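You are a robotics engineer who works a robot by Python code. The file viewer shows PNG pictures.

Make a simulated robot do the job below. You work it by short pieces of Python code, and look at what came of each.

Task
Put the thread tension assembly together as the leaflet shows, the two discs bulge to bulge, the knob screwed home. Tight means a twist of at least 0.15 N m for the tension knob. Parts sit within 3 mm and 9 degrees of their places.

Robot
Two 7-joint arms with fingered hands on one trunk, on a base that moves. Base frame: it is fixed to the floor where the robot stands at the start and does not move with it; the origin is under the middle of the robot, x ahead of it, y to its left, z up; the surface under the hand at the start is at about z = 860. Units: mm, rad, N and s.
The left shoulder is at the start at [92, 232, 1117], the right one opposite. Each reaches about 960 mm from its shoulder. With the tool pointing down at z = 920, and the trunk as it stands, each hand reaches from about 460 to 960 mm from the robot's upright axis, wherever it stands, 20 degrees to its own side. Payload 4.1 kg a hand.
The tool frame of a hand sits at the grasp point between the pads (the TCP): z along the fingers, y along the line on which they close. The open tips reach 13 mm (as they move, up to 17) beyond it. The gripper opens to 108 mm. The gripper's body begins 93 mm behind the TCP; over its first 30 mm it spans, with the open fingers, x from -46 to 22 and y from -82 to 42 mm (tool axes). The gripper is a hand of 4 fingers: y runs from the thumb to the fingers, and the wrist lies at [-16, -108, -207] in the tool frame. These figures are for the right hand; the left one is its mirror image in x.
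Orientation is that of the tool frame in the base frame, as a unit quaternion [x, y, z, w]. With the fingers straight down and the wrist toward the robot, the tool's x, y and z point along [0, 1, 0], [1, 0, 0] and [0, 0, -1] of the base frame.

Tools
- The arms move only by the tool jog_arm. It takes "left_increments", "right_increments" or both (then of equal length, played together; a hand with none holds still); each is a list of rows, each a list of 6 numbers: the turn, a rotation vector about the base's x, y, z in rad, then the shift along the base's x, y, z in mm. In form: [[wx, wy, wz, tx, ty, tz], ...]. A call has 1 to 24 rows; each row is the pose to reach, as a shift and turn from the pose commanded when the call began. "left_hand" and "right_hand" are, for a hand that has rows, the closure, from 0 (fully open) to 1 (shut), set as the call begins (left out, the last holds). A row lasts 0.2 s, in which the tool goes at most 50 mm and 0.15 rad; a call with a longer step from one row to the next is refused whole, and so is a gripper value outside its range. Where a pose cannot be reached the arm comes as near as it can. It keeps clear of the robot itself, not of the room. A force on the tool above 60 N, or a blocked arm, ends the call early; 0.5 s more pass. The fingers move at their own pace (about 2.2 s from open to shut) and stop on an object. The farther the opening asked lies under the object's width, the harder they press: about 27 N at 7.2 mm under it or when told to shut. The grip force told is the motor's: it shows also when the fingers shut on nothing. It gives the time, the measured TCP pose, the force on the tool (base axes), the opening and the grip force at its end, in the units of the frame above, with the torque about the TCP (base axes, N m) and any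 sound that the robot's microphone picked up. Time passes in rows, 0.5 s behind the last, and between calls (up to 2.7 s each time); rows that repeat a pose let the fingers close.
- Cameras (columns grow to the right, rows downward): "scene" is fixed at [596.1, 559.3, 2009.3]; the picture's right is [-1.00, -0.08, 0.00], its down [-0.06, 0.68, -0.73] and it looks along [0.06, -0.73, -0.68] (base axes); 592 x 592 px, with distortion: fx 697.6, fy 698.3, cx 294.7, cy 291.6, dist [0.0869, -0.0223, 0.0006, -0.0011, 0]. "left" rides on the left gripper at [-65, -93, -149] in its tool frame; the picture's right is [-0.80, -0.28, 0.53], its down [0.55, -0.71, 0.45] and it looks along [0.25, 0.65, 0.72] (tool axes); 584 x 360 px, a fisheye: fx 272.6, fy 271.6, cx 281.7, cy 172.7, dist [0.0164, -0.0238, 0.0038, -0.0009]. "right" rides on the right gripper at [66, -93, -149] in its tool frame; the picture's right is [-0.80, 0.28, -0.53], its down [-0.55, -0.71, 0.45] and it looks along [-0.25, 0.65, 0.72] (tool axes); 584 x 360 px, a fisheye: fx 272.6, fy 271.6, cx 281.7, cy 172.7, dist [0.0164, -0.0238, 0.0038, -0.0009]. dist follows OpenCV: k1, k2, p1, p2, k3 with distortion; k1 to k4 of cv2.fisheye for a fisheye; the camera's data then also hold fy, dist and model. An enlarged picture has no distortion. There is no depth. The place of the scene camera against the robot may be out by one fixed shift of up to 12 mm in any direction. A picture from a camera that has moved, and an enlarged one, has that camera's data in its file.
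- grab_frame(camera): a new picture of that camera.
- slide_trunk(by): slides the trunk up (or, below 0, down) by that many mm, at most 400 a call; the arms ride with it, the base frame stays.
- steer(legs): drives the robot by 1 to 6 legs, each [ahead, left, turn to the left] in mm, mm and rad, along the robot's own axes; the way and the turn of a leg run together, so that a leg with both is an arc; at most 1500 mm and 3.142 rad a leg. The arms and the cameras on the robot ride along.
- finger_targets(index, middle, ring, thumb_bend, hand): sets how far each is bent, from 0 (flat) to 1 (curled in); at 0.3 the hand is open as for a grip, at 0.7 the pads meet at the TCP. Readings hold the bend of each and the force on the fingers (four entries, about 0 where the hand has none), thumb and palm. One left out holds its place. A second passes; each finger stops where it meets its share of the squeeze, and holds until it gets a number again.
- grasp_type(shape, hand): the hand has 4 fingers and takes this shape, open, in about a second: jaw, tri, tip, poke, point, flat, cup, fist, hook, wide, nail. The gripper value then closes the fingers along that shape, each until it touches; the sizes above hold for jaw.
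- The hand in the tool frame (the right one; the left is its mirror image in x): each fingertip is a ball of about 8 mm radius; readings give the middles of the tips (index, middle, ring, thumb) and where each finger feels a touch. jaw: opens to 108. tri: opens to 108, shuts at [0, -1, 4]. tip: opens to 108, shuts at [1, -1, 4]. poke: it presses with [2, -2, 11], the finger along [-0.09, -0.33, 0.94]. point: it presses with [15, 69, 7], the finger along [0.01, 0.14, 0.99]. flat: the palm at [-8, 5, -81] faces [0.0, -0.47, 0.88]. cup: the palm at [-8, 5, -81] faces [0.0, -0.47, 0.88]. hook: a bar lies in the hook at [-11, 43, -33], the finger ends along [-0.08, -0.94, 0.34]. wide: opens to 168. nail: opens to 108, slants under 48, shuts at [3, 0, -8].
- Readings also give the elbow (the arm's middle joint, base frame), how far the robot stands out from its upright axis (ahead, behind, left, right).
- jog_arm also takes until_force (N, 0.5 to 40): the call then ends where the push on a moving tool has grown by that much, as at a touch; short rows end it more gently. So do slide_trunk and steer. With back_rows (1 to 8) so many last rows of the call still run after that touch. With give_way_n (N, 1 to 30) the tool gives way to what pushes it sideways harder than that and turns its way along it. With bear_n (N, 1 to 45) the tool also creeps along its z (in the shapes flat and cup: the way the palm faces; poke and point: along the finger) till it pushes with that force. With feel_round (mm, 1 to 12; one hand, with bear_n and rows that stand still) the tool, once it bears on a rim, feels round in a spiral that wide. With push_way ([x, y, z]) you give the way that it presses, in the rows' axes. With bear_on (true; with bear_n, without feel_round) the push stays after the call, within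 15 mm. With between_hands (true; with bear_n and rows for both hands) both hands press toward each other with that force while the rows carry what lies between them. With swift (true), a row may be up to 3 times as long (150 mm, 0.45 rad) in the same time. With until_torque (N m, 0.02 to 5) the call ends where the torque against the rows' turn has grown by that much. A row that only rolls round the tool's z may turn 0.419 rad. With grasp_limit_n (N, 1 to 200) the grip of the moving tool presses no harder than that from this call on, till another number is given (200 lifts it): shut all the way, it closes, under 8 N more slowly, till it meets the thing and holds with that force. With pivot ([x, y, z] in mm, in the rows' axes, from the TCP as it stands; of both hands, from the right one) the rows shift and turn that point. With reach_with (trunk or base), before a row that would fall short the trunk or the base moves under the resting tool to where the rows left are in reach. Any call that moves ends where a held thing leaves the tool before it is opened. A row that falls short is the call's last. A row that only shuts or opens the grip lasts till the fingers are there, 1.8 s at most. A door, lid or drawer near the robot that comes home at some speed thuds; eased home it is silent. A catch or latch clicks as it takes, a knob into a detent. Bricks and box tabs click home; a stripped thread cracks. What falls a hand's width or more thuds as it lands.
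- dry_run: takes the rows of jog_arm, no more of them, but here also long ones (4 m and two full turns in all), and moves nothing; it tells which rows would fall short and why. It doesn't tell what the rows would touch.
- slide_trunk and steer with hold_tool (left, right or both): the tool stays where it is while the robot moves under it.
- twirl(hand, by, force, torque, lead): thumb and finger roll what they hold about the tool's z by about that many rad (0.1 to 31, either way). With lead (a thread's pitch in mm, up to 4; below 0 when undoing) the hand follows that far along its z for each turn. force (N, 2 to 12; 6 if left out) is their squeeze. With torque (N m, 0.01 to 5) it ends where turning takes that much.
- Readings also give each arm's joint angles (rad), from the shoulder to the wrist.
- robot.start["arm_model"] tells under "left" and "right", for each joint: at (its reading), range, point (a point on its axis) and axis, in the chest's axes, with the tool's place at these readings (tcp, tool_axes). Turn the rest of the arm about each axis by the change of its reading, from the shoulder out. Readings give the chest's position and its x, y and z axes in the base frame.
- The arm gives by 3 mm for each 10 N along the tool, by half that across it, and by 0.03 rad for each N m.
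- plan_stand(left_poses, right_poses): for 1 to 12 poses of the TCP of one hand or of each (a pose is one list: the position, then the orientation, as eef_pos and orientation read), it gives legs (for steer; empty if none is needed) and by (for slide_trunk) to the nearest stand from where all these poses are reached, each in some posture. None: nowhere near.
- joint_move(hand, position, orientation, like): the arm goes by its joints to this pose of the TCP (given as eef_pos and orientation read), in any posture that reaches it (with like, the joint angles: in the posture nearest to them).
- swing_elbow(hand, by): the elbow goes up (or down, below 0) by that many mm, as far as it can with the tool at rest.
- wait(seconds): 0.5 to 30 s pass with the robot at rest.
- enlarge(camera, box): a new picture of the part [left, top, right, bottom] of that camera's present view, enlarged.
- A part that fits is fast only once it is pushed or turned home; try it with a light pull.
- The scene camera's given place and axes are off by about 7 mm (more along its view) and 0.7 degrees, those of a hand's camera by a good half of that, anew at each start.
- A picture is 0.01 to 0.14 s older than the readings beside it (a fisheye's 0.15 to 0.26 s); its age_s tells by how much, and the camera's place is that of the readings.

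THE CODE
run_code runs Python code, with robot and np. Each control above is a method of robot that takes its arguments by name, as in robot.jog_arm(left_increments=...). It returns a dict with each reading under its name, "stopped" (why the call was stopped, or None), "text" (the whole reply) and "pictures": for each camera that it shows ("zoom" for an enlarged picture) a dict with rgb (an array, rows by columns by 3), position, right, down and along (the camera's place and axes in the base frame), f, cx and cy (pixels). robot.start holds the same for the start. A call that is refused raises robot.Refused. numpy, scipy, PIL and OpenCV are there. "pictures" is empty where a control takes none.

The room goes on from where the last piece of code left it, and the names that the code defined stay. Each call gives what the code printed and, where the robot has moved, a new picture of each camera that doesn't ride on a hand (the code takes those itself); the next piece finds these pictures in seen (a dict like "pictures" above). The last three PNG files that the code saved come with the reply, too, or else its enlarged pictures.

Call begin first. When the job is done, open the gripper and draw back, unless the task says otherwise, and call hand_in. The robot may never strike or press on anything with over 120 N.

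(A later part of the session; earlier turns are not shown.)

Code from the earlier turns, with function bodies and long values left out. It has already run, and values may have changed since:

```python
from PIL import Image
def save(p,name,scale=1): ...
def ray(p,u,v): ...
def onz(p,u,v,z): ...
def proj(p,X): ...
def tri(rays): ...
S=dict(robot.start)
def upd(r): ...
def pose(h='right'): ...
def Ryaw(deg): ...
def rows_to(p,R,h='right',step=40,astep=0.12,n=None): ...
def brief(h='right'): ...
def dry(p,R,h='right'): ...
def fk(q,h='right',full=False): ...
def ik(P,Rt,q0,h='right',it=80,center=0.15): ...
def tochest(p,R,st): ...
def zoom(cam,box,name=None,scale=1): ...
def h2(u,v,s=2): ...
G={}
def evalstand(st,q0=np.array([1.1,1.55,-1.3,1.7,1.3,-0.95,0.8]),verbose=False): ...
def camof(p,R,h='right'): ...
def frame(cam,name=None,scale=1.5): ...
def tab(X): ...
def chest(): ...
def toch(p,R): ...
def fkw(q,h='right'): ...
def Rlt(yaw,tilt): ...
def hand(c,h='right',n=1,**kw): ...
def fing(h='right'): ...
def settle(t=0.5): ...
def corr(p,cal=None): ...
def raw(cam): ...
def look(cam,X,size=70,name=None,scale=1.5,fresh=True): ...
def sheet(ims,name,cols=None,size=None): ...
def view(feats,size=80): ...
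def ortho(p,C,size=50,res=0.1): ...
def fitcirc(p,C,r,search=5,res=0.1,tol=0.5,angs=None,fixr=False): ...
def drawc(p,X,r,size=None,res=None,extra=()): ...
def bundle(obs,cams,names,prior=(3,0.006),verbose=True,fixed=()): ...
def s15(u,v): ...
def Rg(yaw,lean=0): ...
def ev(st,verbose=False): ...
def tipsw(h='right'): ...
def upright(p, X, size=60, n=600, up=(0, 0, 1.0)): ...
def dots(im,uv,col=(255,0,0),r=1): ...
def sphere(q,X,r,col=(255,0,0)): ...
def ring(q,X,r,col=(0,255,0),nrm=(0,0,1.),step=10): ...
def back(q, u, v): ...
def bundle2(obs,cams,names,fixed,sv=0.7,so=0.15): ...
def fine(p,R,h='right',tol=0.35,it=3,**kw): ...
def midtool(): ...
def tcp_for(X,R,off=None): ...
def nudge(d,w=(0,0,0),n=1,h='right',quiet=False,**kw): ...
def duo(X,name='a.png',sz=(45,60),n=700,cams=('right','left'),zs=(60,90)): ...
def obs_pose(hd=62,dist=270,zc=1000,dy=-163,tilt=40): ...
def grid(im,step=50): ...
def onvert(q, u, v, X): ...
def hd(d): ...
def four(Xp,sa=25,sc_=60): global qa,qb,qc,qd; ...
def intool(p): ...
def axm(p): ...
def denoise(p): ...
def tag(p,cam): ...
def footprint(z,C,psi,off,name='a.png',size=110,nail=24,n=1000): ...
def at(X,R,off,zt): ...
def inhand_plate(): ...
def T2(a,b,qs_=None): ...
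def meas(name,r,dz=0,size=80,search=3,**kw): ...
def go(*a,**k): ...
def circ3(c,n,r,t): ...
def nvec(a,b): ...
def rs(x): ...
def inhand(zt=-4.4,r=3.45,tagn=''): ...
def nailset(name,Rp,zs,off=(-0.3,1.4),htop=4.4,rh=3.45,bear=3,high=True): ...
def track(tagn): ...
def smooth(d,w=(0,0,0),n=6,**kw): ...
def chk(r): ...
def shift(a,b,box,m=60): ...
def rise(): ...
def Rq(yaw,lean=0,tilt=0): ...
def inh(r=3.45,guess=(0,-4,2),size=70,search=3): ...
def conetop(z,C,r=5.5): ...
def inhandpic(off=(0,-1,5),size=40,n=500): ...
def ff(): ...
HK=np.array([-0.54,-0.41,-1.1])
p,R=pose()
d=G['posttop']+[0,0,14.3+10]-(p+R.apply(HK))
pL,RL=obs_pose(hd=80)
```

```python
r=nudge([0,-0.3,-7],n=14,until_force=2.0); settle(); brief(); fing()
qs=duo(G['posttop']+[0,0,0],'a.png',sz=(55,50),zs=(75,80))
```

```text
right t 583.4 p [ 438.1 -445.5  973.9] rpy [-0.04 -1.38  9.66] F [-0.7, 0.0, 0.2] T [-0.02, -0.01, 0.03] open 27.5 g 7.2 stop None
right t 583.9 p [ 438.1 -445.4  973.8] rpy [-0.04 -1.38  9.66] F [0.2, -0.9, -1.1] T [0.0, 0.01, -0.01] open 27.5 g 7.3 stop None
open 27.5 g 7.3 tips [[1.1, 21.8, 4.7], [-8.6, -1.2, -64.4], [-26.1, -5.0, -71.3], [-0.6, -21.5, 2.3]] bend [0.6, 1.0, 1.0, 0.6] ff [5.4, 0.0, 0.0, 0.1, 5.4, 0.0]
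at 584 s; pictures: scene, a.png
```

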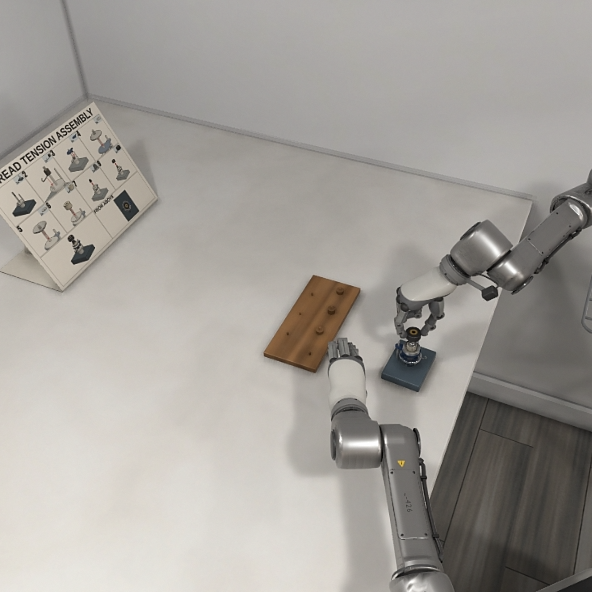

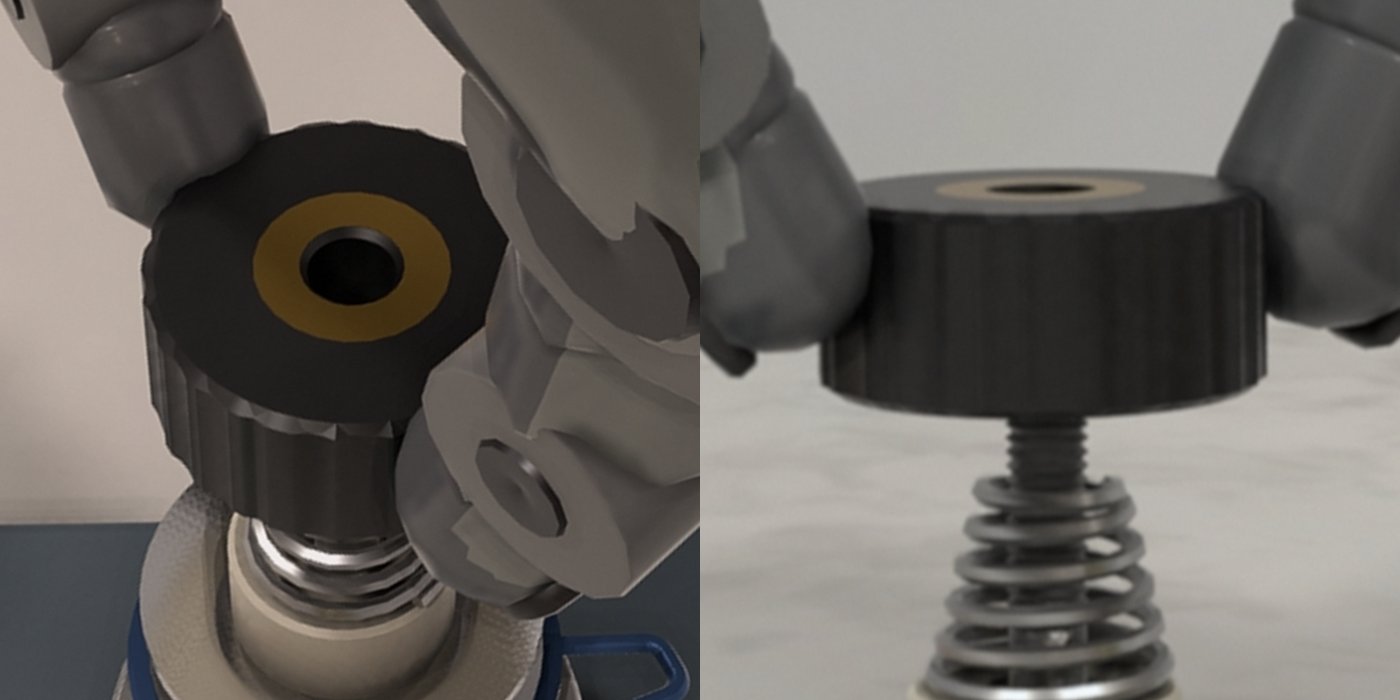

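```python
r=nudge([0,0,-6],n=14,until_force=2.0); settle(); brief(); fing(); print(r['text'][-600:])
qs=duo(G['posttop']+[0,0,0],'a.png',sz=(55,50),zs=(75,80))
```

```text
right t 586.7 p [ 436.9 -443.1  971.4] rpy [-0.04 -1.38  9.66] F [-0.9, -0.7, 0.4] T [0.03, 0.03, -0.02] open 27.4 g 6.7 stop stopped in row 11 (right hand): the force on the tool changed by as much as was asked; the commanded pose now lies on the row's line, as far along as the tool got
right t 587.2 p [ 436.9 -443.1  971.4] rpy [-0.04 -1.38  9.66] F [0.4, 0.5, -0.3] T [-0.04, 0.0, 0.01] open 27.4 g 7.0 stop None
open 27.4 g 7.0 tips [[0.6, 20.4, 4.1], [-8.6, -1.2, -64.4], [-26.1, -5.0, -71.3], [-0.6, -21.5, 2.3]] bend [0.6, 1.0, 1.0, 0.6] ff [6.0, 0.0, 0.0, 0.0, 5.9, 0.1]
.3]]
right_joint angles: [1.189, 1.222, -1.134, 2.183, 1.068, -1.038, 0.857]
right_elbow: [45.4, -675.2, 1162.2]
right joints allow a turn about the tool's z of: [2.094, -3.665]
trunk travel left (down, up): [-650.0, 290.0]
robot x, y, heading: [-94.8, -62.7, -0.335]
stands out: [776.0, 289.0, 487.0, 603.0]
chest position: [-91.7, -63.4, 1142.5]
chest axes: [[0.9459, -0.3244, -0.0044], [0.3244, 0.9459, 0.0005], [0.004, -0.0019, 1.0]]
stopped in row 11 (right hand): the force on the tool changed by as much as was asked; the commanded pose now lies on the row's line, as far along as the tool got
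at 587 s; pictures: scene, a.png
```

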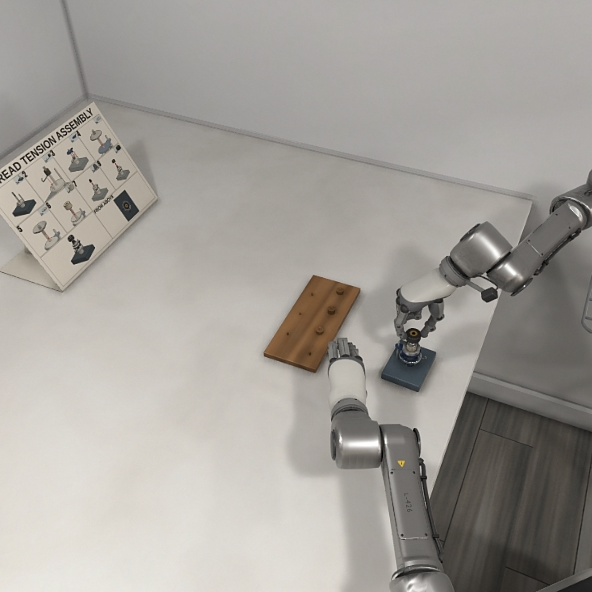

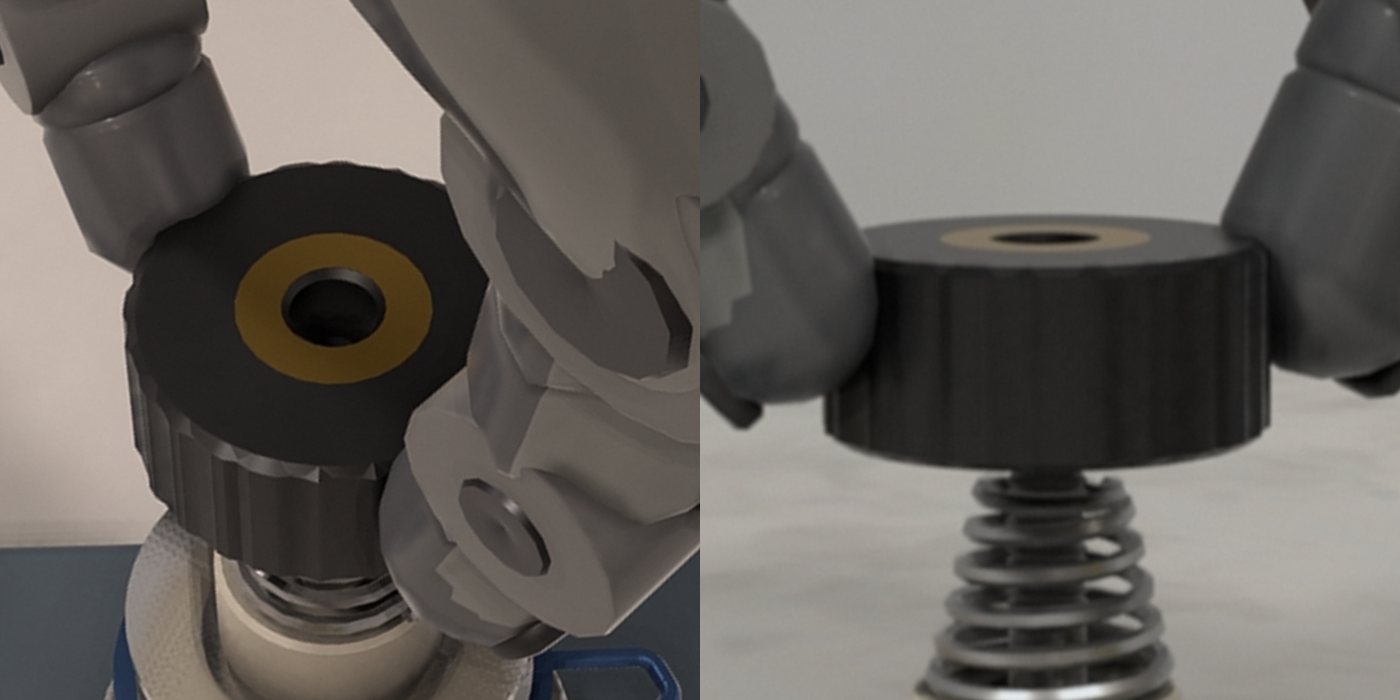

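```python
r=upd(robot.jog_arm(right_increments=[[0,0,0,0,0,0]]*8,bear_n=3)); brief(); fing(); print(r['text'][:1500])
qs=duo(G['posttop']+[0,0,0],'a.png',sz=(55,50),zs=(75,80))
```

```text
right t 588.9 p [ 437.  -443.1  970.9] rpy [-0.04 -1.38  9.66] F [-0.7, 0.9, 1.4] T [-0.05, -0.01, 0.0] open 28.0 g 6.6 stop None
open 28.0 g 6.6 tips [[0.6, 20.4, 4.1], [-8.6, -1.2, -64.4], [-26.1, -5.0, -71.3], [-0.6, -21.5, 2.3]] bend [0.6, 1.0, 1.0, 0.6] ff [6.0, 0.0, 0.0, 0.0, 6.2, 0.0]
time: 588.9
left_eef_pos: [570.0, -337.8, 949.2]
left_orientation: [0.938, 0.057, 0.024, 0.342]
left_force: [-0.1, 0.1, 0.3]
left_mean force: [0.12, 0.03, -0.25]
left_torque: [-0.02, 0.0, -0.01]
left_opening: 107.8
left_gripper_force: 0.0
left_shape: jaw
left_bend: [0.3, 0.3, 0.3, 0.3]
left_finger forces: [0.0, 0.1, 0.1, 0.1, 0.0, 0.0]
left_fingertips: [[-8.9, 61.1, 3.8], [10.1, 61.8, 4.2], [28.5, 62.2, -0.5], [7.6, -60.7, 1.6]]
left_joint angles: [1.047, 0.731, -1.07, 1.726, 1.211, -0.26, 0.038]
left_elbow: [428.5, 198.6, 1033.4]
right_eef_pos: [437.0, -443.1, 970.9]
right_orientation: [0.645, 0.764, 0.009, 0.008]
right_force: [-0.7, 0.9, 1.4]
right_mean force: [-0.98, 1.0, 2.47]
right_torque: [-0.05, -0.01, 0.0]
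right_opening: 28.0
right_gripper_force: 6.6
right_shape: tip
right_bend: [0.6, 1.0, 1.0, 0.6]
right_finger forces: [6.0, 0.0, 0.0, 0.0, 6.2, 0.0]
right_fingertips: [[0.6, 20.4, 4.1], [-8.6, -1.2, -64.4], [-26.1, -5.0, -71.3], [-0.6, -21.5, 2.3]]
right_touch: [[-0.4, 14.4, 3.8], -, -, [-2.4, -16.9, 3.5]]
right_joint angles: [1.187, 1.22, -1.134, 2.182, 1.066, -1.037, 0.857]
right_elbow: [45.6, -674.2, 1167.2]
right joints allow a turn about the tool's z of: [2.094, -3.665]
trunk travel left (down, up): [-650.0, 290.0]
robot x, y, heading: [-94.9, -62.7, -0.335]
stands out: [776.0, 289.0, 487.0, 603.0]
chest position: [-92.0, -63.2, 1142.5]
chest axes: [[0.9459, -0.3244, -0.0041], [0.3244, 0.9459, 0.0005], [0.0037, -0.0018, 1.0]]
at 589 s; pictures: scene, a.png
```

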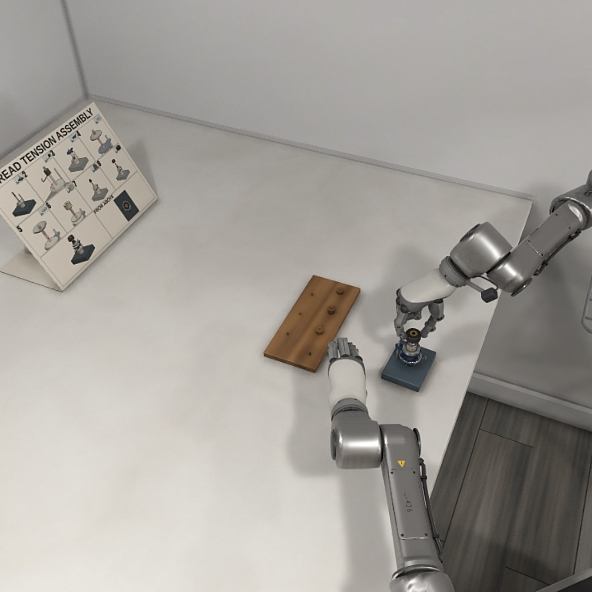

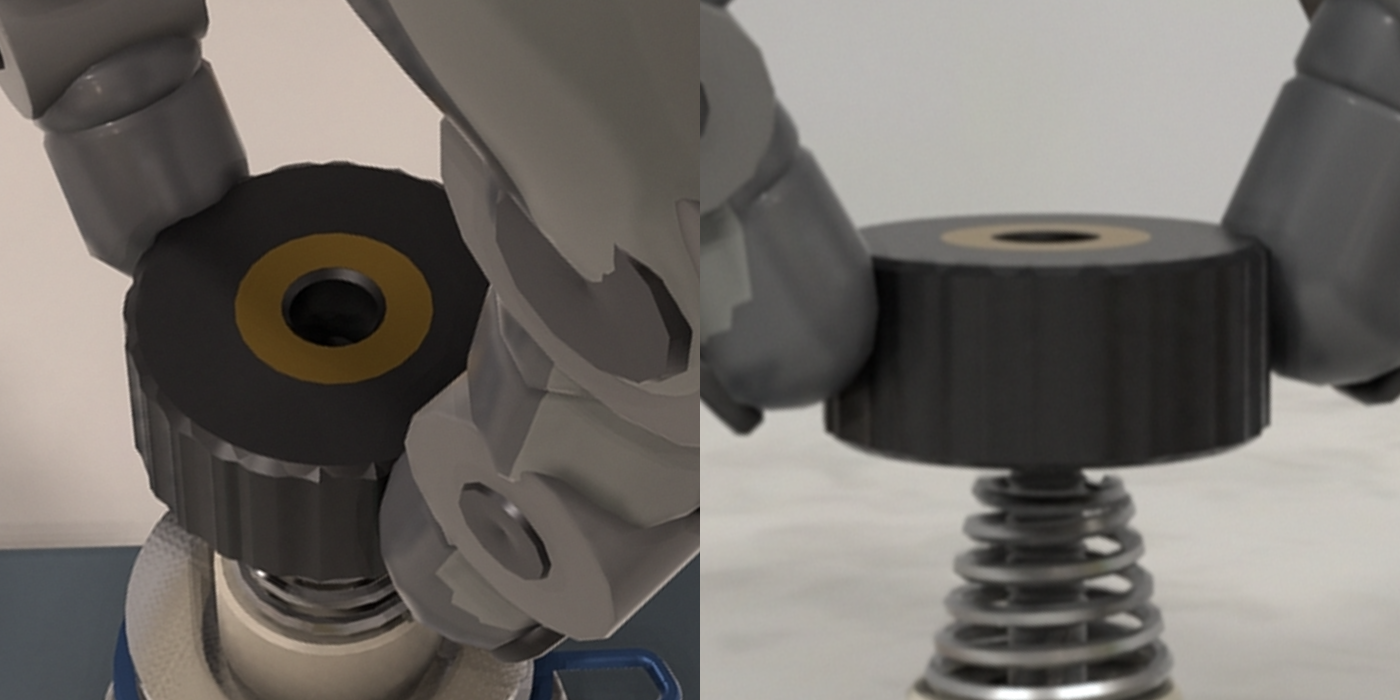

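```python
def side(sz=50,n=700,dz=-6):
    X=G['posttop']+[0,0,dz]; return upright(look('left',X,80),X,sz,n)
q0=side()
r=upd(robot.twirl(hand='right',by=6.28,force=5,torque=0.1,lead=1.0))
print([l for l in r['text'].split('\n') if not l.startswith(('left_','chest','robot','stands','trunk'))]); brief()
q1=side(); sheet([q0,q1],'b.png',2,700)
qs=duo(G['posttop']+[0,0,-5],'a.png',sz=(75,80),zs=(95,110))
```

```text
['time: 625.9', 'right_eef_pos: [438.6, -446.7, 967.5]', 'right_orientation: [0.642, 0.766, 0.01, 0.005]', 'right_force: [0.7, 0.2, -0.8]', 'right_mean force: [-0.15, 0.01, 0.03]', 'right_torque: [-0.01, 0.01, 0.02]', 'right_opening: 61.2', 'right_gripper_force: 0.0', 'right_shape: tip', 'right_bend: [0.48, 0.93, 0.95, 0.45]', 'right_finger forces: [0.1, 0.0, 0.0, 0.1, 0.1, 0.0]', 'right_fingertips: [[0.0, 37.3, 4.0], [-9.1, -4.5, -50.0], [-27.0, -7.0, -60.2], [-4.2, -38.4, 2.6]]', 'right_joint angles: [1.155, 1.213, -1.093, 2.176, 1.079, -1.051, 0.829]', 'right_elbow: [44.5, -678.2, 1153.0]', 'fingers rolled: 6.283', 'strokes: 4']
right t 625.9 p [ 438.6 -446.7  967.5] rpy [ 0.3  -1.25 10.06] F [0.7, 0.2, -0.8] T [-0.01, 0.01, 0.02] open 61.2 g 0.0 stop None
at 626 s; pictures: scene, b.png, a.png
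```

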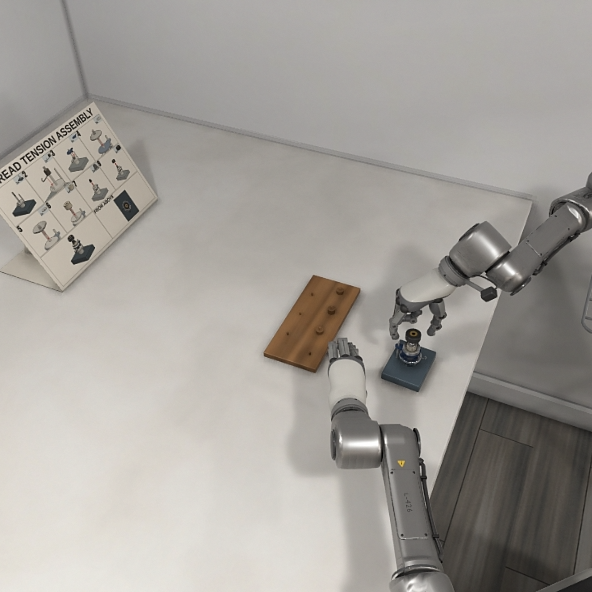

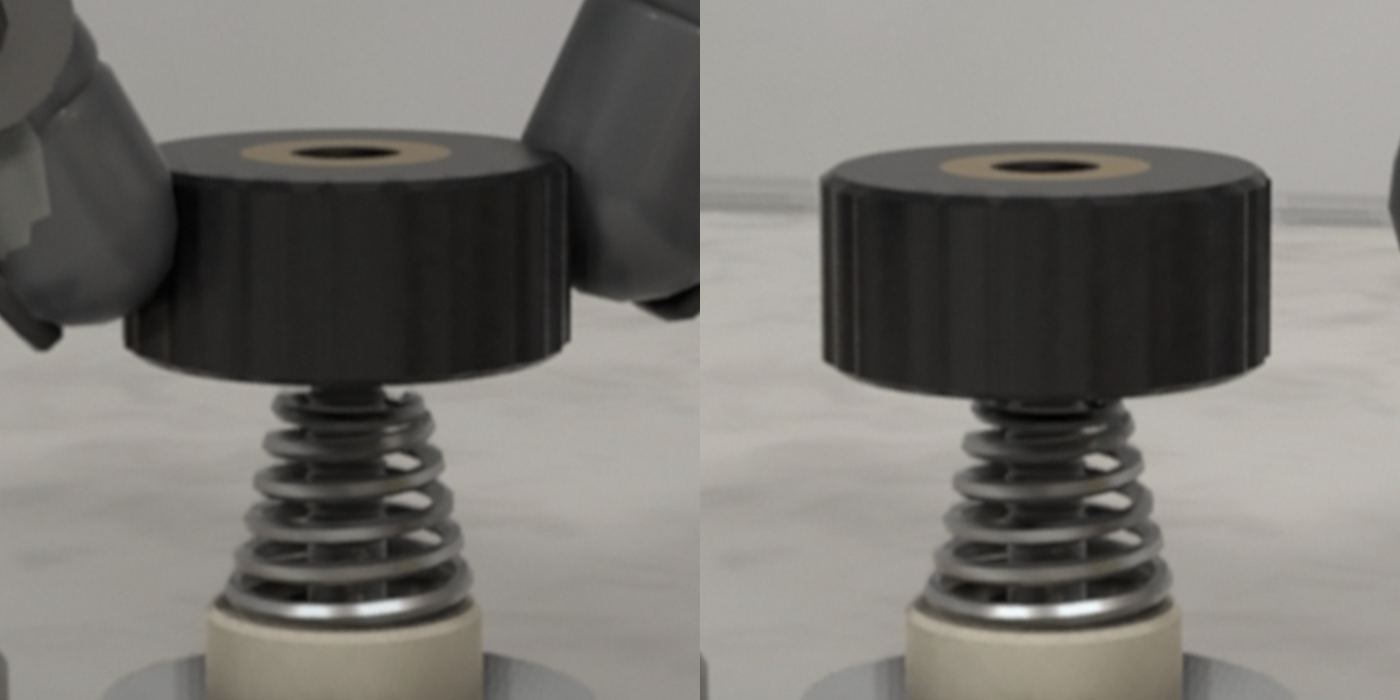

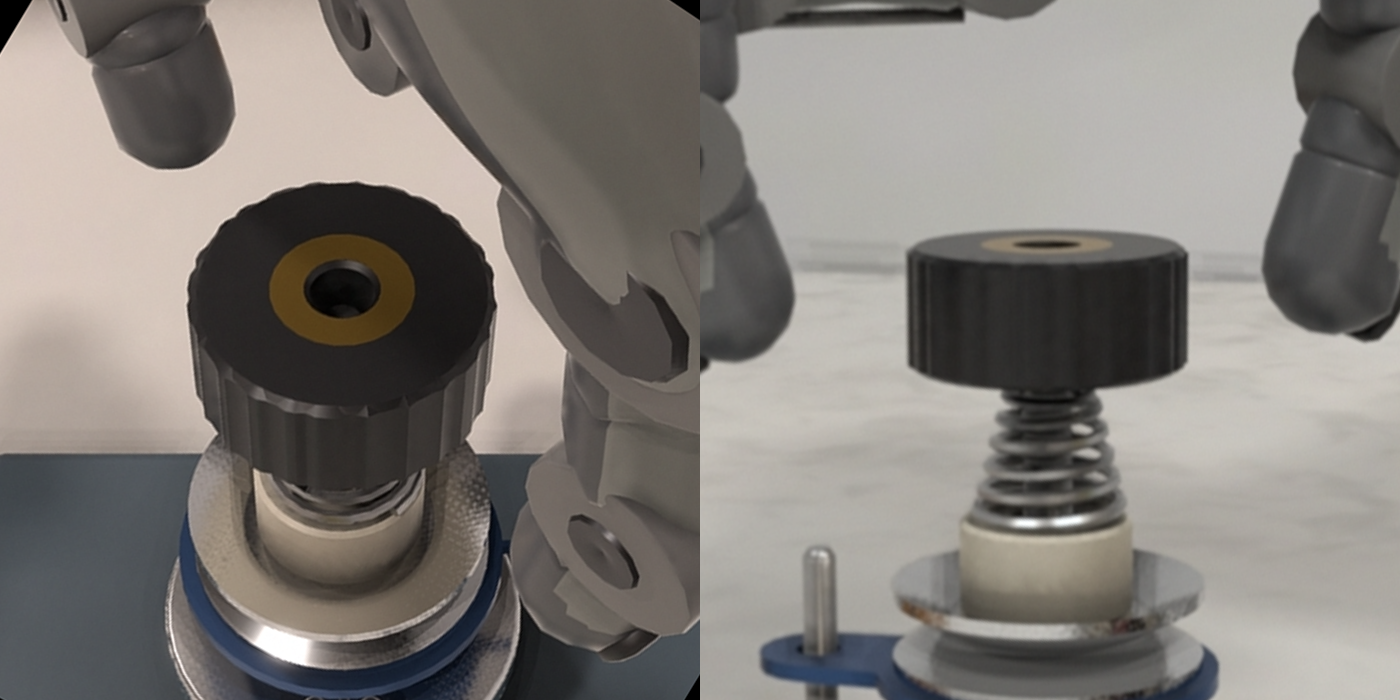

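```python
def tw(**k):
    r=upd(robot.twirl(hand='right',**k))
    print([l for l in r['text'].split('\n') if not l.startswith(('left_','chest','robot','stands','trunk','right_joint','right_elbow','right_orient','right_shape'))]); brief(); return r
r=tw(by=19,force=6,torque=0.08,lead=1.0)
q2=side(); sheet([q1,q2],'b.png',2,700)
qs=duo(G['posttop']+[0,0,-5],'a.png',sz=(75,80),zs=(95,110))
```

```text
['time: 691.9', 'right_eef_pos: [437.4, -443.2, 963.5]', 'right_force: [0.1, -0.4, 0.1]', 'right_mean force: [0.08, -0.15, 0.09]', 'right_torque: [-0.02, -0.01, -0.01]', 'right_opening: 104.3', 'right_gripper_force: 0.1', 'right_bend: [0.3, 0.93, 0.95, 0.33]', 'right_finger forces: [0.1, 0.1, 0.0, 0.0, 0.0, 0.0]', 'right_fingertips: [[0.1, 60.7, 3.2], [-9.1, -4.5, -50.0], [-26.4, -7.1, -59.7], [-7.1, -61.0, 2.0]]', 'fingers rolled: 11.17', 'strokes: 5']
right t 691.9 p [ 437.4 -443.2  963.5] rpy [  0.69   0.57 -89.77] F [0.1, -0.4, 0.1] T [-0.02, -0.01, -0.01] open 104.3 g 0.1 stop None
at 692 s; pictures: scene, b.png, a.png
```

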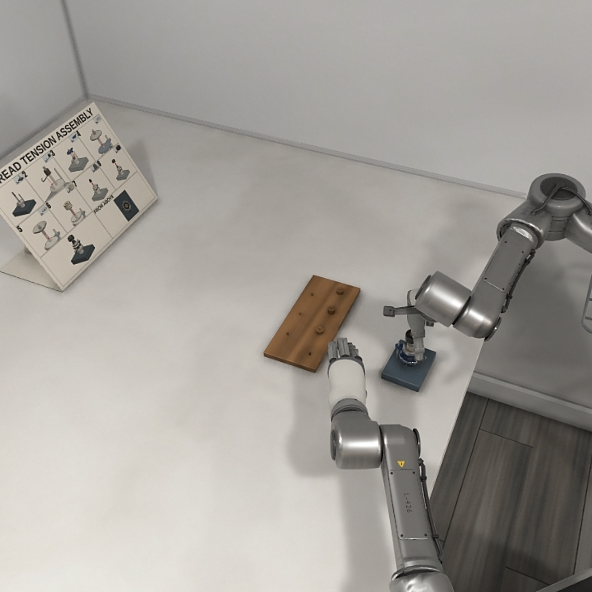

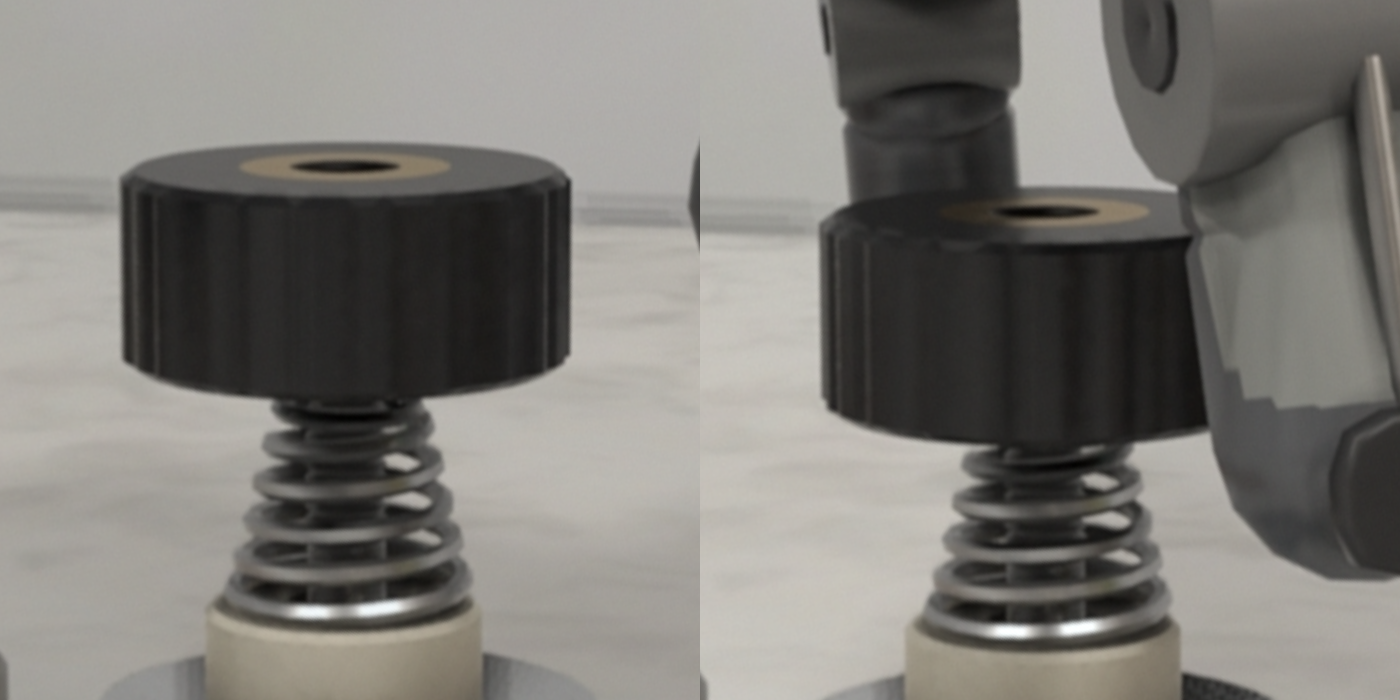

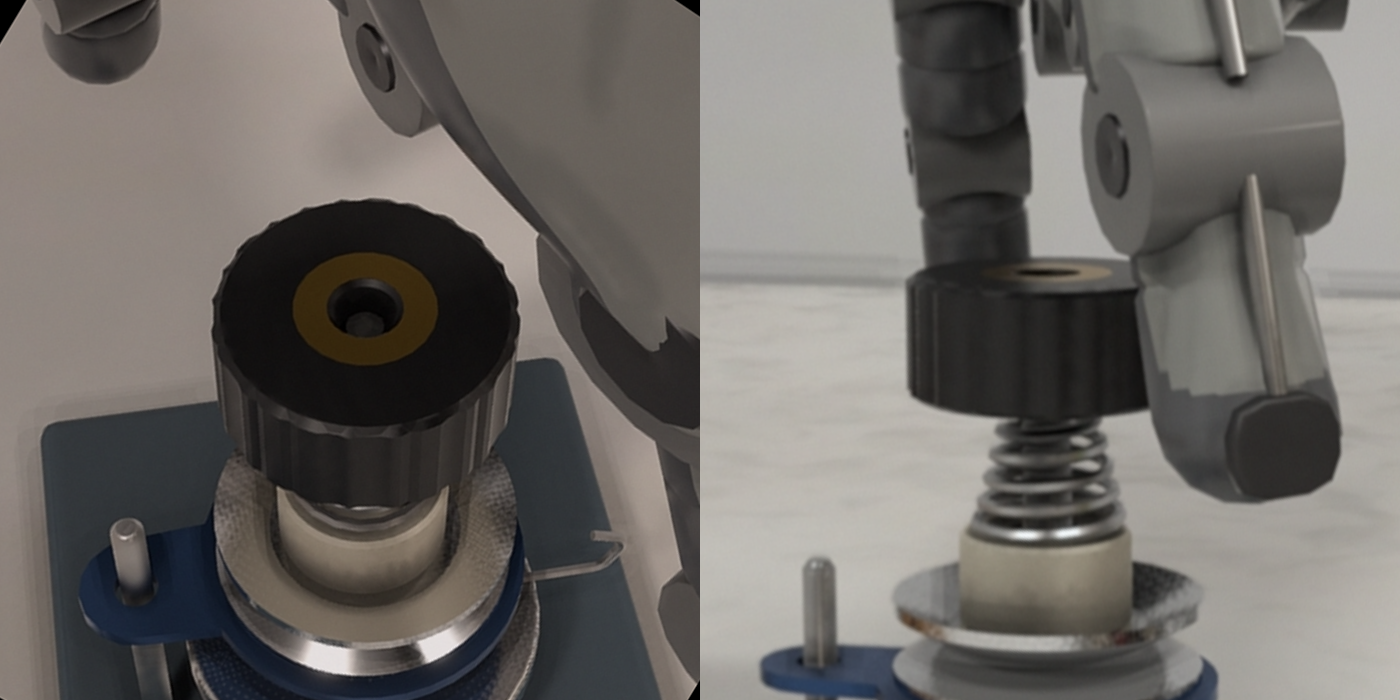

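```python
print(r['text']); print({k:v for k,v in r.items() if k not in('text','pictures') and not k.startswith(('left_','right_'))})
```

```text
time: 691.9
left_eef_pos: [570.4, -337.6, 947.6]
left_orientation: [0.938, 0.057, 0.023, 0.342]
left_force: [-0.7, -0.4, 0.1]
left_mean force: [-0.13, 0.11, 0.02]
left_torque: [-0.02, 0.01, 0.02]
left_opening: 107.8
left_gripper_force: 0.1
left_shape: jaw
left_bend: [0.3, 0.3, 0.3, 0.3]
left_finger forces: [0.0, 0.1, 0.1, 0.0, 0.1, 0.0]
left_fingertips: [[-8.9, 61.1, 3.8], [10.1, 61.8, 4.2], [28.5, 62.2, -0.5], [7.6, -60.7, 1.6]]
left_joint angles: [1.045, 0.731, -1.068, 1.73, 1.208, -0.262, 0.042]
left_elbow: [422.2, 197.2, 1030.0]
right_eef_pos: [437.4, -443.2, 963.5]
right_orientation: [1.0, 0.002, 0.006, -0.005]
right_force: [0.1, -0.4, 0.1]
right_mean force: [0.08, -0.15, 0.09]
right_torque: [-0.02, -0.01, -0.01]
right_opening: 104.3
right_gripper_force: 0.1
right_shape: tip
right_bend: [0.3, 0.93, 0.95, 0.33]
right_finger forces: [0.1, 0.1, 0.0, 0.0, 0.0, 0.0]
right_fingertips: [[0.1, 60.7, 3.2], [-9.1, -4.5, -50.0], [-26.4, -7.1, -59.7], [-7.1, -61.0, 2.0]]
right_joint angles: [1.478, 0.857, -1.356, 1.997, 1.288, -2.014, 2.62]
right_elbow: [179.0, -589.4, 1191.8]
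trunk travel left (down, up): [-648.0, 292.0]
robot x, y, heading: [-94.9, -62.7, -0.335]
stands out: [776.0, 289.0, 487.0, 477.0]
chest position: [-91.1, -63.0, 1143.6]
chest axes: [[0.9459, -0.3244, -0.0048], [0.3244, 0.9459, 0.0001], [0.0046, -0.0016, 1.0]]
fingers rolled: 11.17
strokes: 5
{'stopped': None, 'time': 691.9, 'trunk travel left (down, up)': [-648.0, 292.0], 'robot x, y, heading': [-94.9, -62.7, -0.335], 'stands out': [776.0, 289.0, 487.0, 477.0], 'chest position': [-91.1, -63.0, 1143.6], 'chest axes': [[0.9459, -0.3244, -0.0048], [0.3244, 0.9459, 0.0001], [0.0046, -0.0016, 1.0]], 'fingers rolled': 11.17, 'strokes': 5}
at 692 s; pictures: none, as the robot has not moved
```

```python
def basepic(n=500):
    X=np.array([440,-425,881.]); z=look('scene',X,190); return ortho(z,X,170,170/n)
b0=basepic()
G['ktop']=np.array([438.8,-445.5,968.5])
f,t=meas('ktop',7.4,search=4)
qs=duo(G['ktop'],None,sz=(50,50),zs=(75,80))
p,Rc=pose(); R=Rq(-30,0,1.2)
hand(0.55,n=4)
go(tcp_for(np.array([438.8,-445.5,961.5]),R,np.array([-0.5,-0.3,3.5])),R,astep=0.08)
R=Rq(25,0,1.2)
go(tcp_for(np.array([438.8,-445.5,961.5]),R,np.array([-0.5,-0.3,3.5])),R,astep=0.08); settle(); brief(); fing()
f,t=meas('ktop',7.4,search=4)
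qs=duo(G['posttop'],'a.png',sz=(75,80),zs=(95,110)); Image.fromarray(b0).save('b.png')
```

```text
ktop [ 438.77 -443.64  968.5 ] r 7.4 q 1.0 tool [ 1.43  0.4  -4.99]
right t 697.2 p [ 439.1 -446.6  965.2] rpy [  0.04  -1.08 -30.  ] F [-0.1, -0.2, -0.3] T [0.0, -0.01, -0.02] open 47.8 g 0.0 stop None
right t 700.1 p [ 438.4 -445.1  965.1] rpy [ 0.16 -1.53 25.  ] F [-0.2, 0.1, 0.5] T [0.0, 0.03, -0.01] open 47.8 g 0.0 stop None
right t 700.6 p [ 438.4 -445.1  964.8] rpy [ 0.22 -1.63 25.  ] F [0.8, 1.0, 0.1] T [0.0, 0.02, -0.01] open 47.8 g 0.1 stop None
open 47.8 g 0.1 tips [[-0.4, 31.9, 5.1], [-9.1, -4.5, -50.0], [-26.4, -7.1, -59.7], [-3.0, -31.7, 2.4]] bend [0.52, 0.93, 0.95, 0.52] ff [0.1, 0.1, 0.0, 0.0, 0.0, 0.1]
ktop [ 437.09 -444.56  968.5 ] r 7.42 q 1.0 tool [ 1.06 -0.85 -3.72]
at 701 s; pictures: scene, a.png, b.png
```

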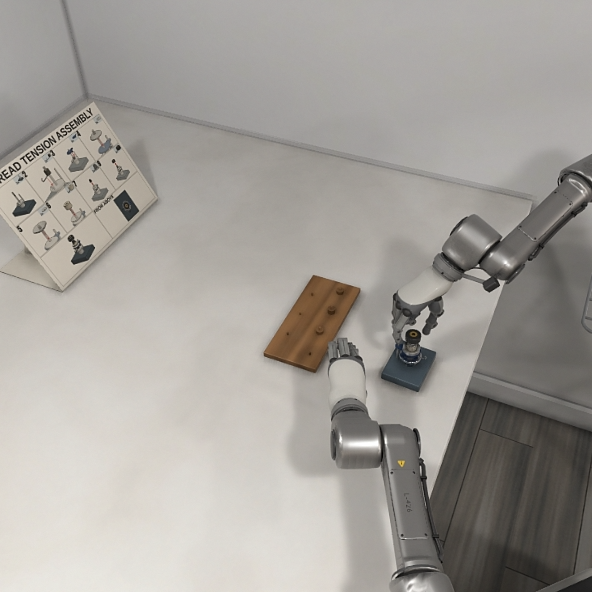

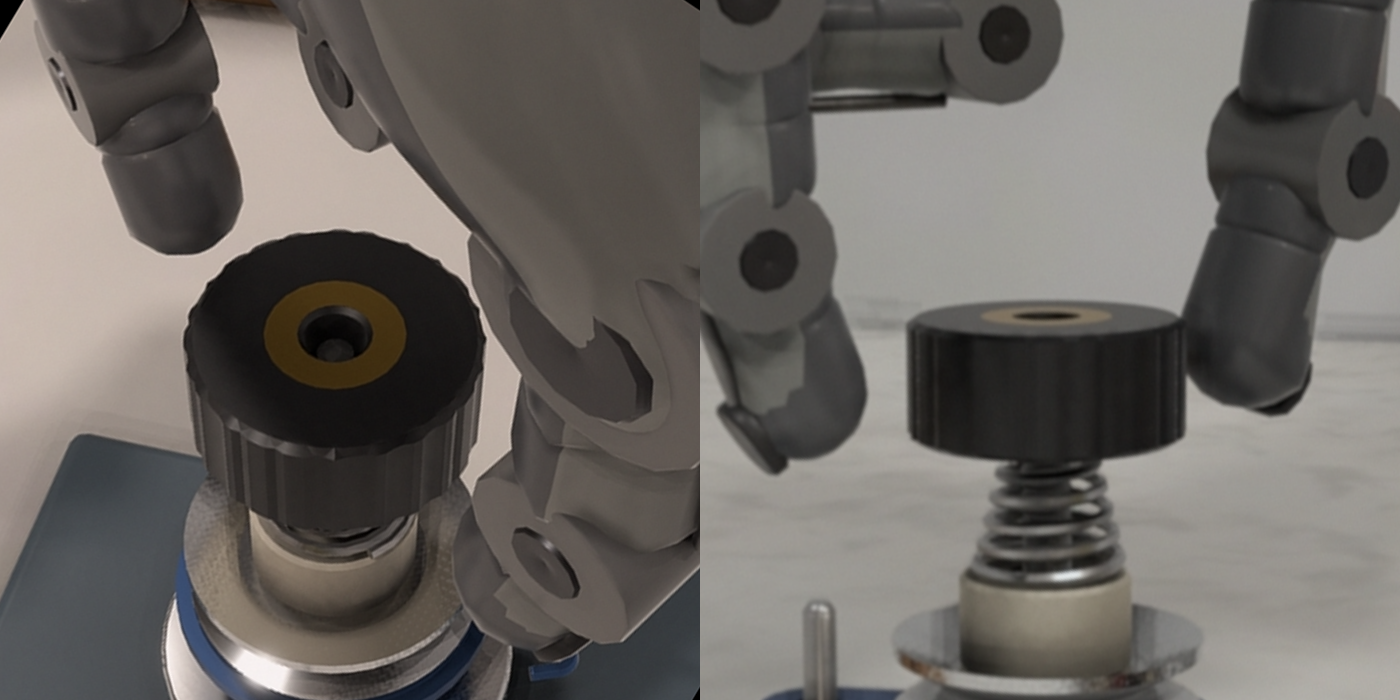

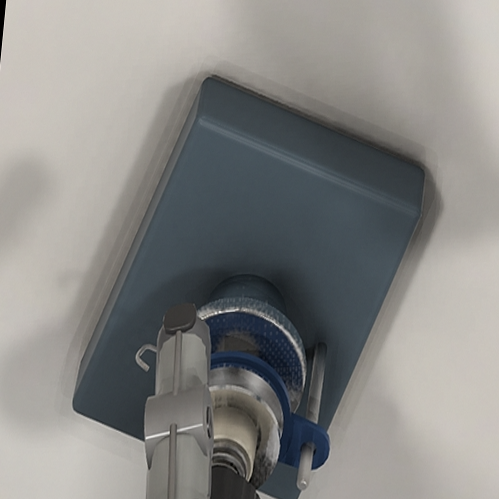

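```python
def centre():
    f,t=meas('ktop',7.4,search=4); p,R=pose(); d=R.apply([t[0]+0.5,t[1]+0.3,0])*0.85; d[2]=0
    if np.linalg.norm(d)>0.6: nudge(d,n=2,quiet=True); f,t=meas('ktop',7.4,search=4)
def tq(n=6):
    T=[];F=[]
    for i in range(n):
        settle(0.5); T.append(S['right_torque']); F.append(S['right_force'])
    T=np.array(T); print('torque',T.mean(0).round(3),'+-',(T[:,2].std()/np.sqrt(n)).round(3),'force',np.mean(F,0).round(1)); return T.mean(0)
def turn(deg,n=24,**kw):
    p,R=pose(); piv=R.apply([-0.5,-0.3,3.5]); s=np.arange(1,n+1)/n
    rows=[[0,0,float(-np.radians(deg)*k),0,0,float(-deg/360*k)] for k in s]
    r=upd(robot.jog_arm(right_increments=rows,pivot=[float(x) for x in piv],**kw)); brief(); return r
centre()
hand(1.0,n=6,grasp_limit_n=8); fing(); brief(); tq(4)
r=turn(100,until_torque=0.08); fing(); tq(4)
q3=side(); sheet([q2,q3],'a.png',2,700); Image.fromarray(np.hstack([b0,basepic()])).save('b.png')
```

```text
ktop [ 437.09 -444.56  968.5 ] r 7.42 q 1.0 tool [ 1.06 -0.85 -3.72]
ktop [ 435.42 -444.4   968.5 ] r 7.4 q 1.0 tool [ 0.37 -1.13 -4.13]
open 26.6 g 5.4 tips [[-0.3, 19.5, 3.9], [-8.8, -2.8, -62.2], [-28.0, -5.1, -69.6], [-1.5, -22.6, 3.5]] bend [0.6, 1.0, 1.0, 0.59] ff [5.8, 0.1, 0.0, 0.0, 4.3, 0.0]
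right t 704.1 p [ 436.9 -443.   965.5] rpy [ 0.16 -1.53 25.16] F [1.4, 1.3, 1.0] T [-0.02, 0.03, 0.03] open 26.6 g 5.4 stop None
torque [-0.01 -0.02  0.03] +- 0.01 force [1.2 0.4 0.3]
right t 711.4 p [ 440.5 -445.3  964.4] rpy [  0.01  -1.73 -75.41] F [1.9, -2.4, 0.8] T [-0.01, 0.03, 0.0] open 26.0 g 8.0 stop None
open 26.0 g 8.0 tips [[-0.2, 19.6, 4.9], [-8.7, -2.4, -63.2], [-27.2, -4.5, -70.1], [-1.1, -22.4, 2.5]] bend [0.6, 1.0, 1.0, 0.59] ff [9.6, 0.0, 0.1, 0.1, 5.4, 0.0]
torque [-0.02 -0.02  0.01] +- 0.002 force [ 1.9 -3.8 -0.3]
at 713 s; pictures: scene, a.png, b.png
```

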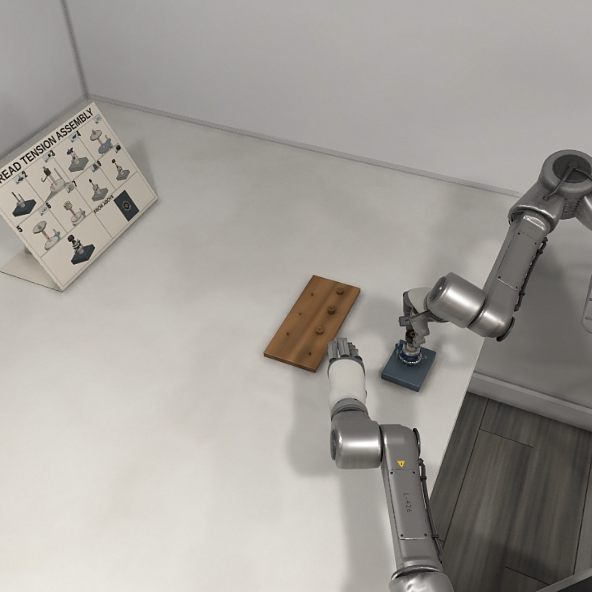

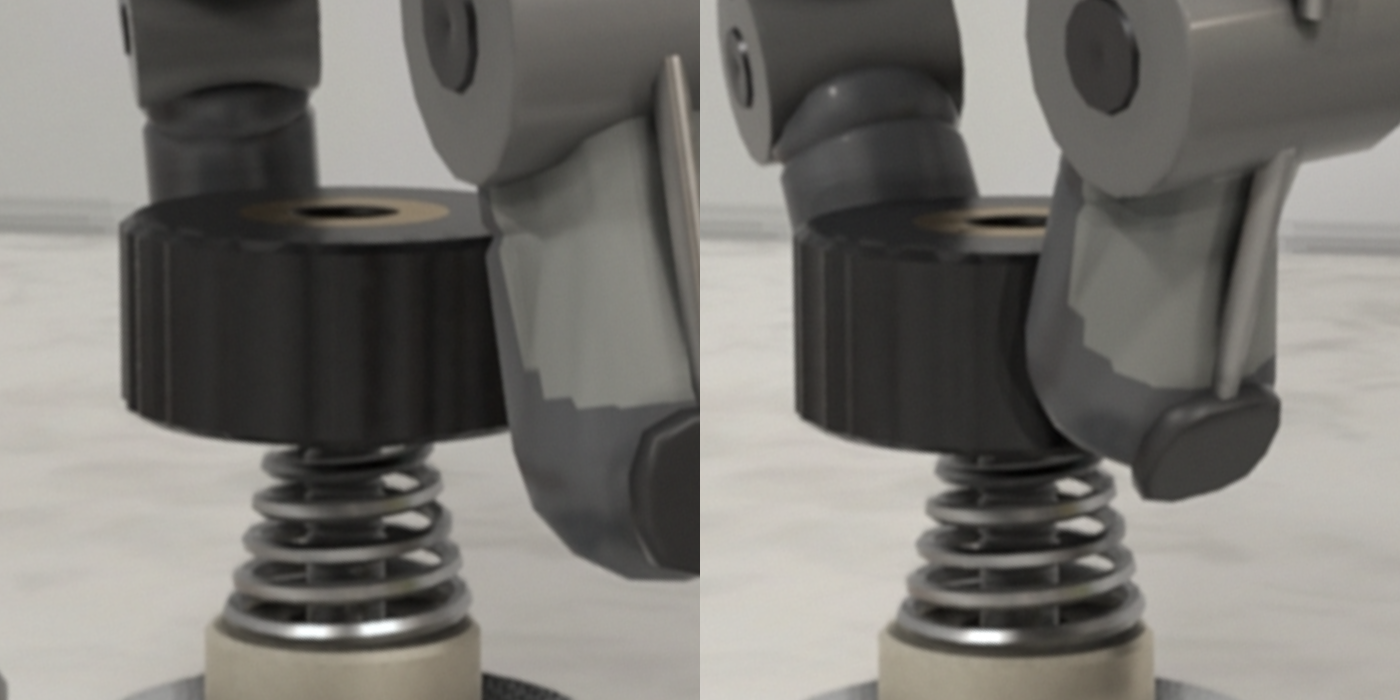

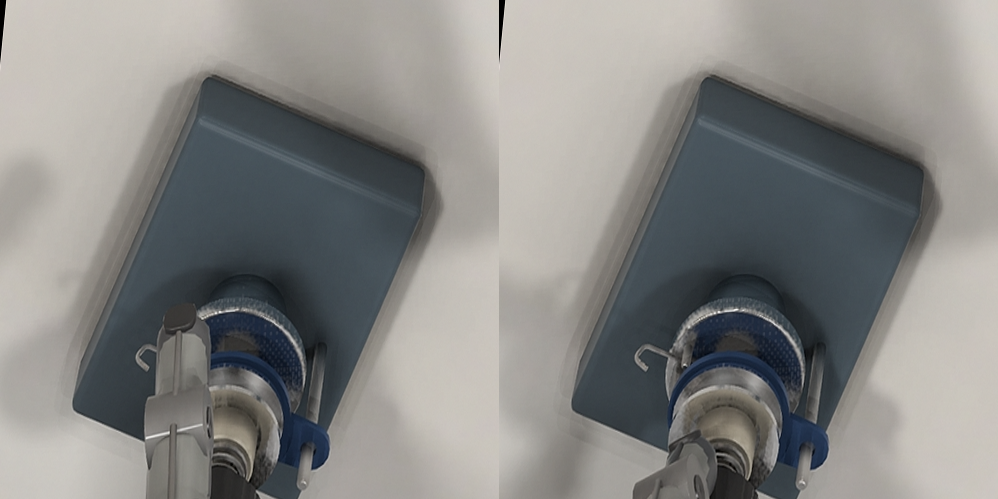

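```python
def regrip(yaw=25,force=8):
    hand(0.55,n=4)
    R=Rq(yaw,0,1.2); X=np.array([437.6,-444.8,961.2])
    go(tcp_for(X,R,np.array([-0.5,-0.3,3.5])),R,astep=0.09,quiet=True); settle()
    centre()
    hand(1.0,n=8,grasp_limit_n=force); fing(); brief()
def turn(deg,n=24,**kw):
    f,t=meas('ktop',7.4,search=4)
    p,R=pose(); piv=R.apply([t[0],t[1],t[2]]); s=np.arange(1,n+1)/n
    rows=[[0,0,float(-np.radians(deg)*k),0,0,float(-deg/360*k)] for k in s]
    r=upd(robot.jog_arm(right_increments=rows,pivot=[float(x) for x in piv],**kw)); brief(); return r
G['ktop']=np.array([437.6,-444.8,968.2])
for i in range(2):
    regrip()
    r=turn(100,until_torque=0.08); fing(); T=tq(4)
    if r['stopped'] or T[2]>0.06: break
q4=side(); sheet([q3,q4],'a.png',2,700); Image.fromarray(np.hstack([b0,basepic()])).save('b.png')
```

```text
ktop [ 437.42 -442.43  968.2 ] r 7.45 q 1.0 tool [-0.95  1.76 -3.86]
ktop [ 439.87 -444.37  968.2 ] r 7.52 q 1.0 tool [-1.57  2.72 -2.64]
open 24.2 g 8.3 tips [[-0.6, 20.1, 5.1], [-9.3, -2.3, -62.4], [-27.2, -5.2, -70.9], [-0.3, -21.0, 3.2]] bend [0.6, 1.0, 1.0, 0.6] ff [8.6, 0.1, 0.0, 0.0, 6.0, 0.1]
right t 725.1 p [ 438.8 -443.8  965.1] rpy [-0.19 -1.2  25.32] F [1.8, 0.9, 0.5] T [0.01, -0.01, -0.03] open 24.2 g 8.3 stop None
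ktop [ 439.26 -444.17  968.2 ] r 7.45 q 1.0 tool [-0.54  0.32 -3.09]
right t 730.4 p [ 438.2 -444.1  964.3] rpy [  0.16  -1.41 -74.6 ] F [4.7, -3.5, 0.8] T [-0.04, -0.05, 0.01] open 24.2 g 7.7 stop None
open 24.2 g 7.7 tips [[1.2, 20.3, 4.8], [-9.3, -2.3, -62.4], [-27.2, -5.2, -70.9], [-0.3, -21.0, 3.2]] bend [0.59, 1.0, 1.0, 0.6] ff [10.1, 0.1, 0.1, 0.1, 5.4, 0.1]
torque [-0.04 -0.03  0.03] +- 0.008 force [ 4.6 -3.6  0. ]
ktop [ 437.43 -444.55  968.2 ] r 7.42 q 1.0 tool [-0.32  0.81 -2.69]
ktop [ 437.75 -443.94  968.2 ] r 7.43 q 1.0 tool [-0.7  -0.23 -2.6 ]
open 26.4 g 7.7 tips [[1.1, 19.2, 4.2], [-8.6, -2.1, -63.3], [-27.0, -4.0, -71.1], [-1.1, -22.4, 2.6]] bend [0.61, 1.0, 1.0, 0.59] ff [7.6, 0.1, 0.1, 0.1, 6.3, 0.1]
right t 744.0 p [ 438.1 -442.9  965.7] rpy [-0.08 -0.73 25.07] F [1.8, 0.8, -0.4] T [-0.02, 0.0, -0.01] open 26.4 g 7.7 stop None
ktop [ 437.37 -443.97  968.2 ] r 7.44 q 1.0 tool [-0.67 -1.08 -2.51]
right t 749.3 p [ 437.8 -445.9  965.3] rpy [  0.07  -1.17 -74.71] F [4.5, -1.0, 0.3] T [-0.03, -0.02, 0.02] open 25.9 g 7.6 stop None
open 25.9 g 7.6 tips [[0.5, 20.0, 4.2], [-8.6, -2.1, -63.3], [-27.0, -4.0, -71.1], [-0.9, -22.1, 2.8]] bend [0.6, 1.0, 1.0, 0.6] ff [8.2, 0.0, 0.0, 0.0, 5.7, 0.0]
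torque [-0.03  0.01  0.03] +- 0.0 force [ 4.2 -1.9  0.1]
at 751 s; pictures: scene, a.png, b.png
```

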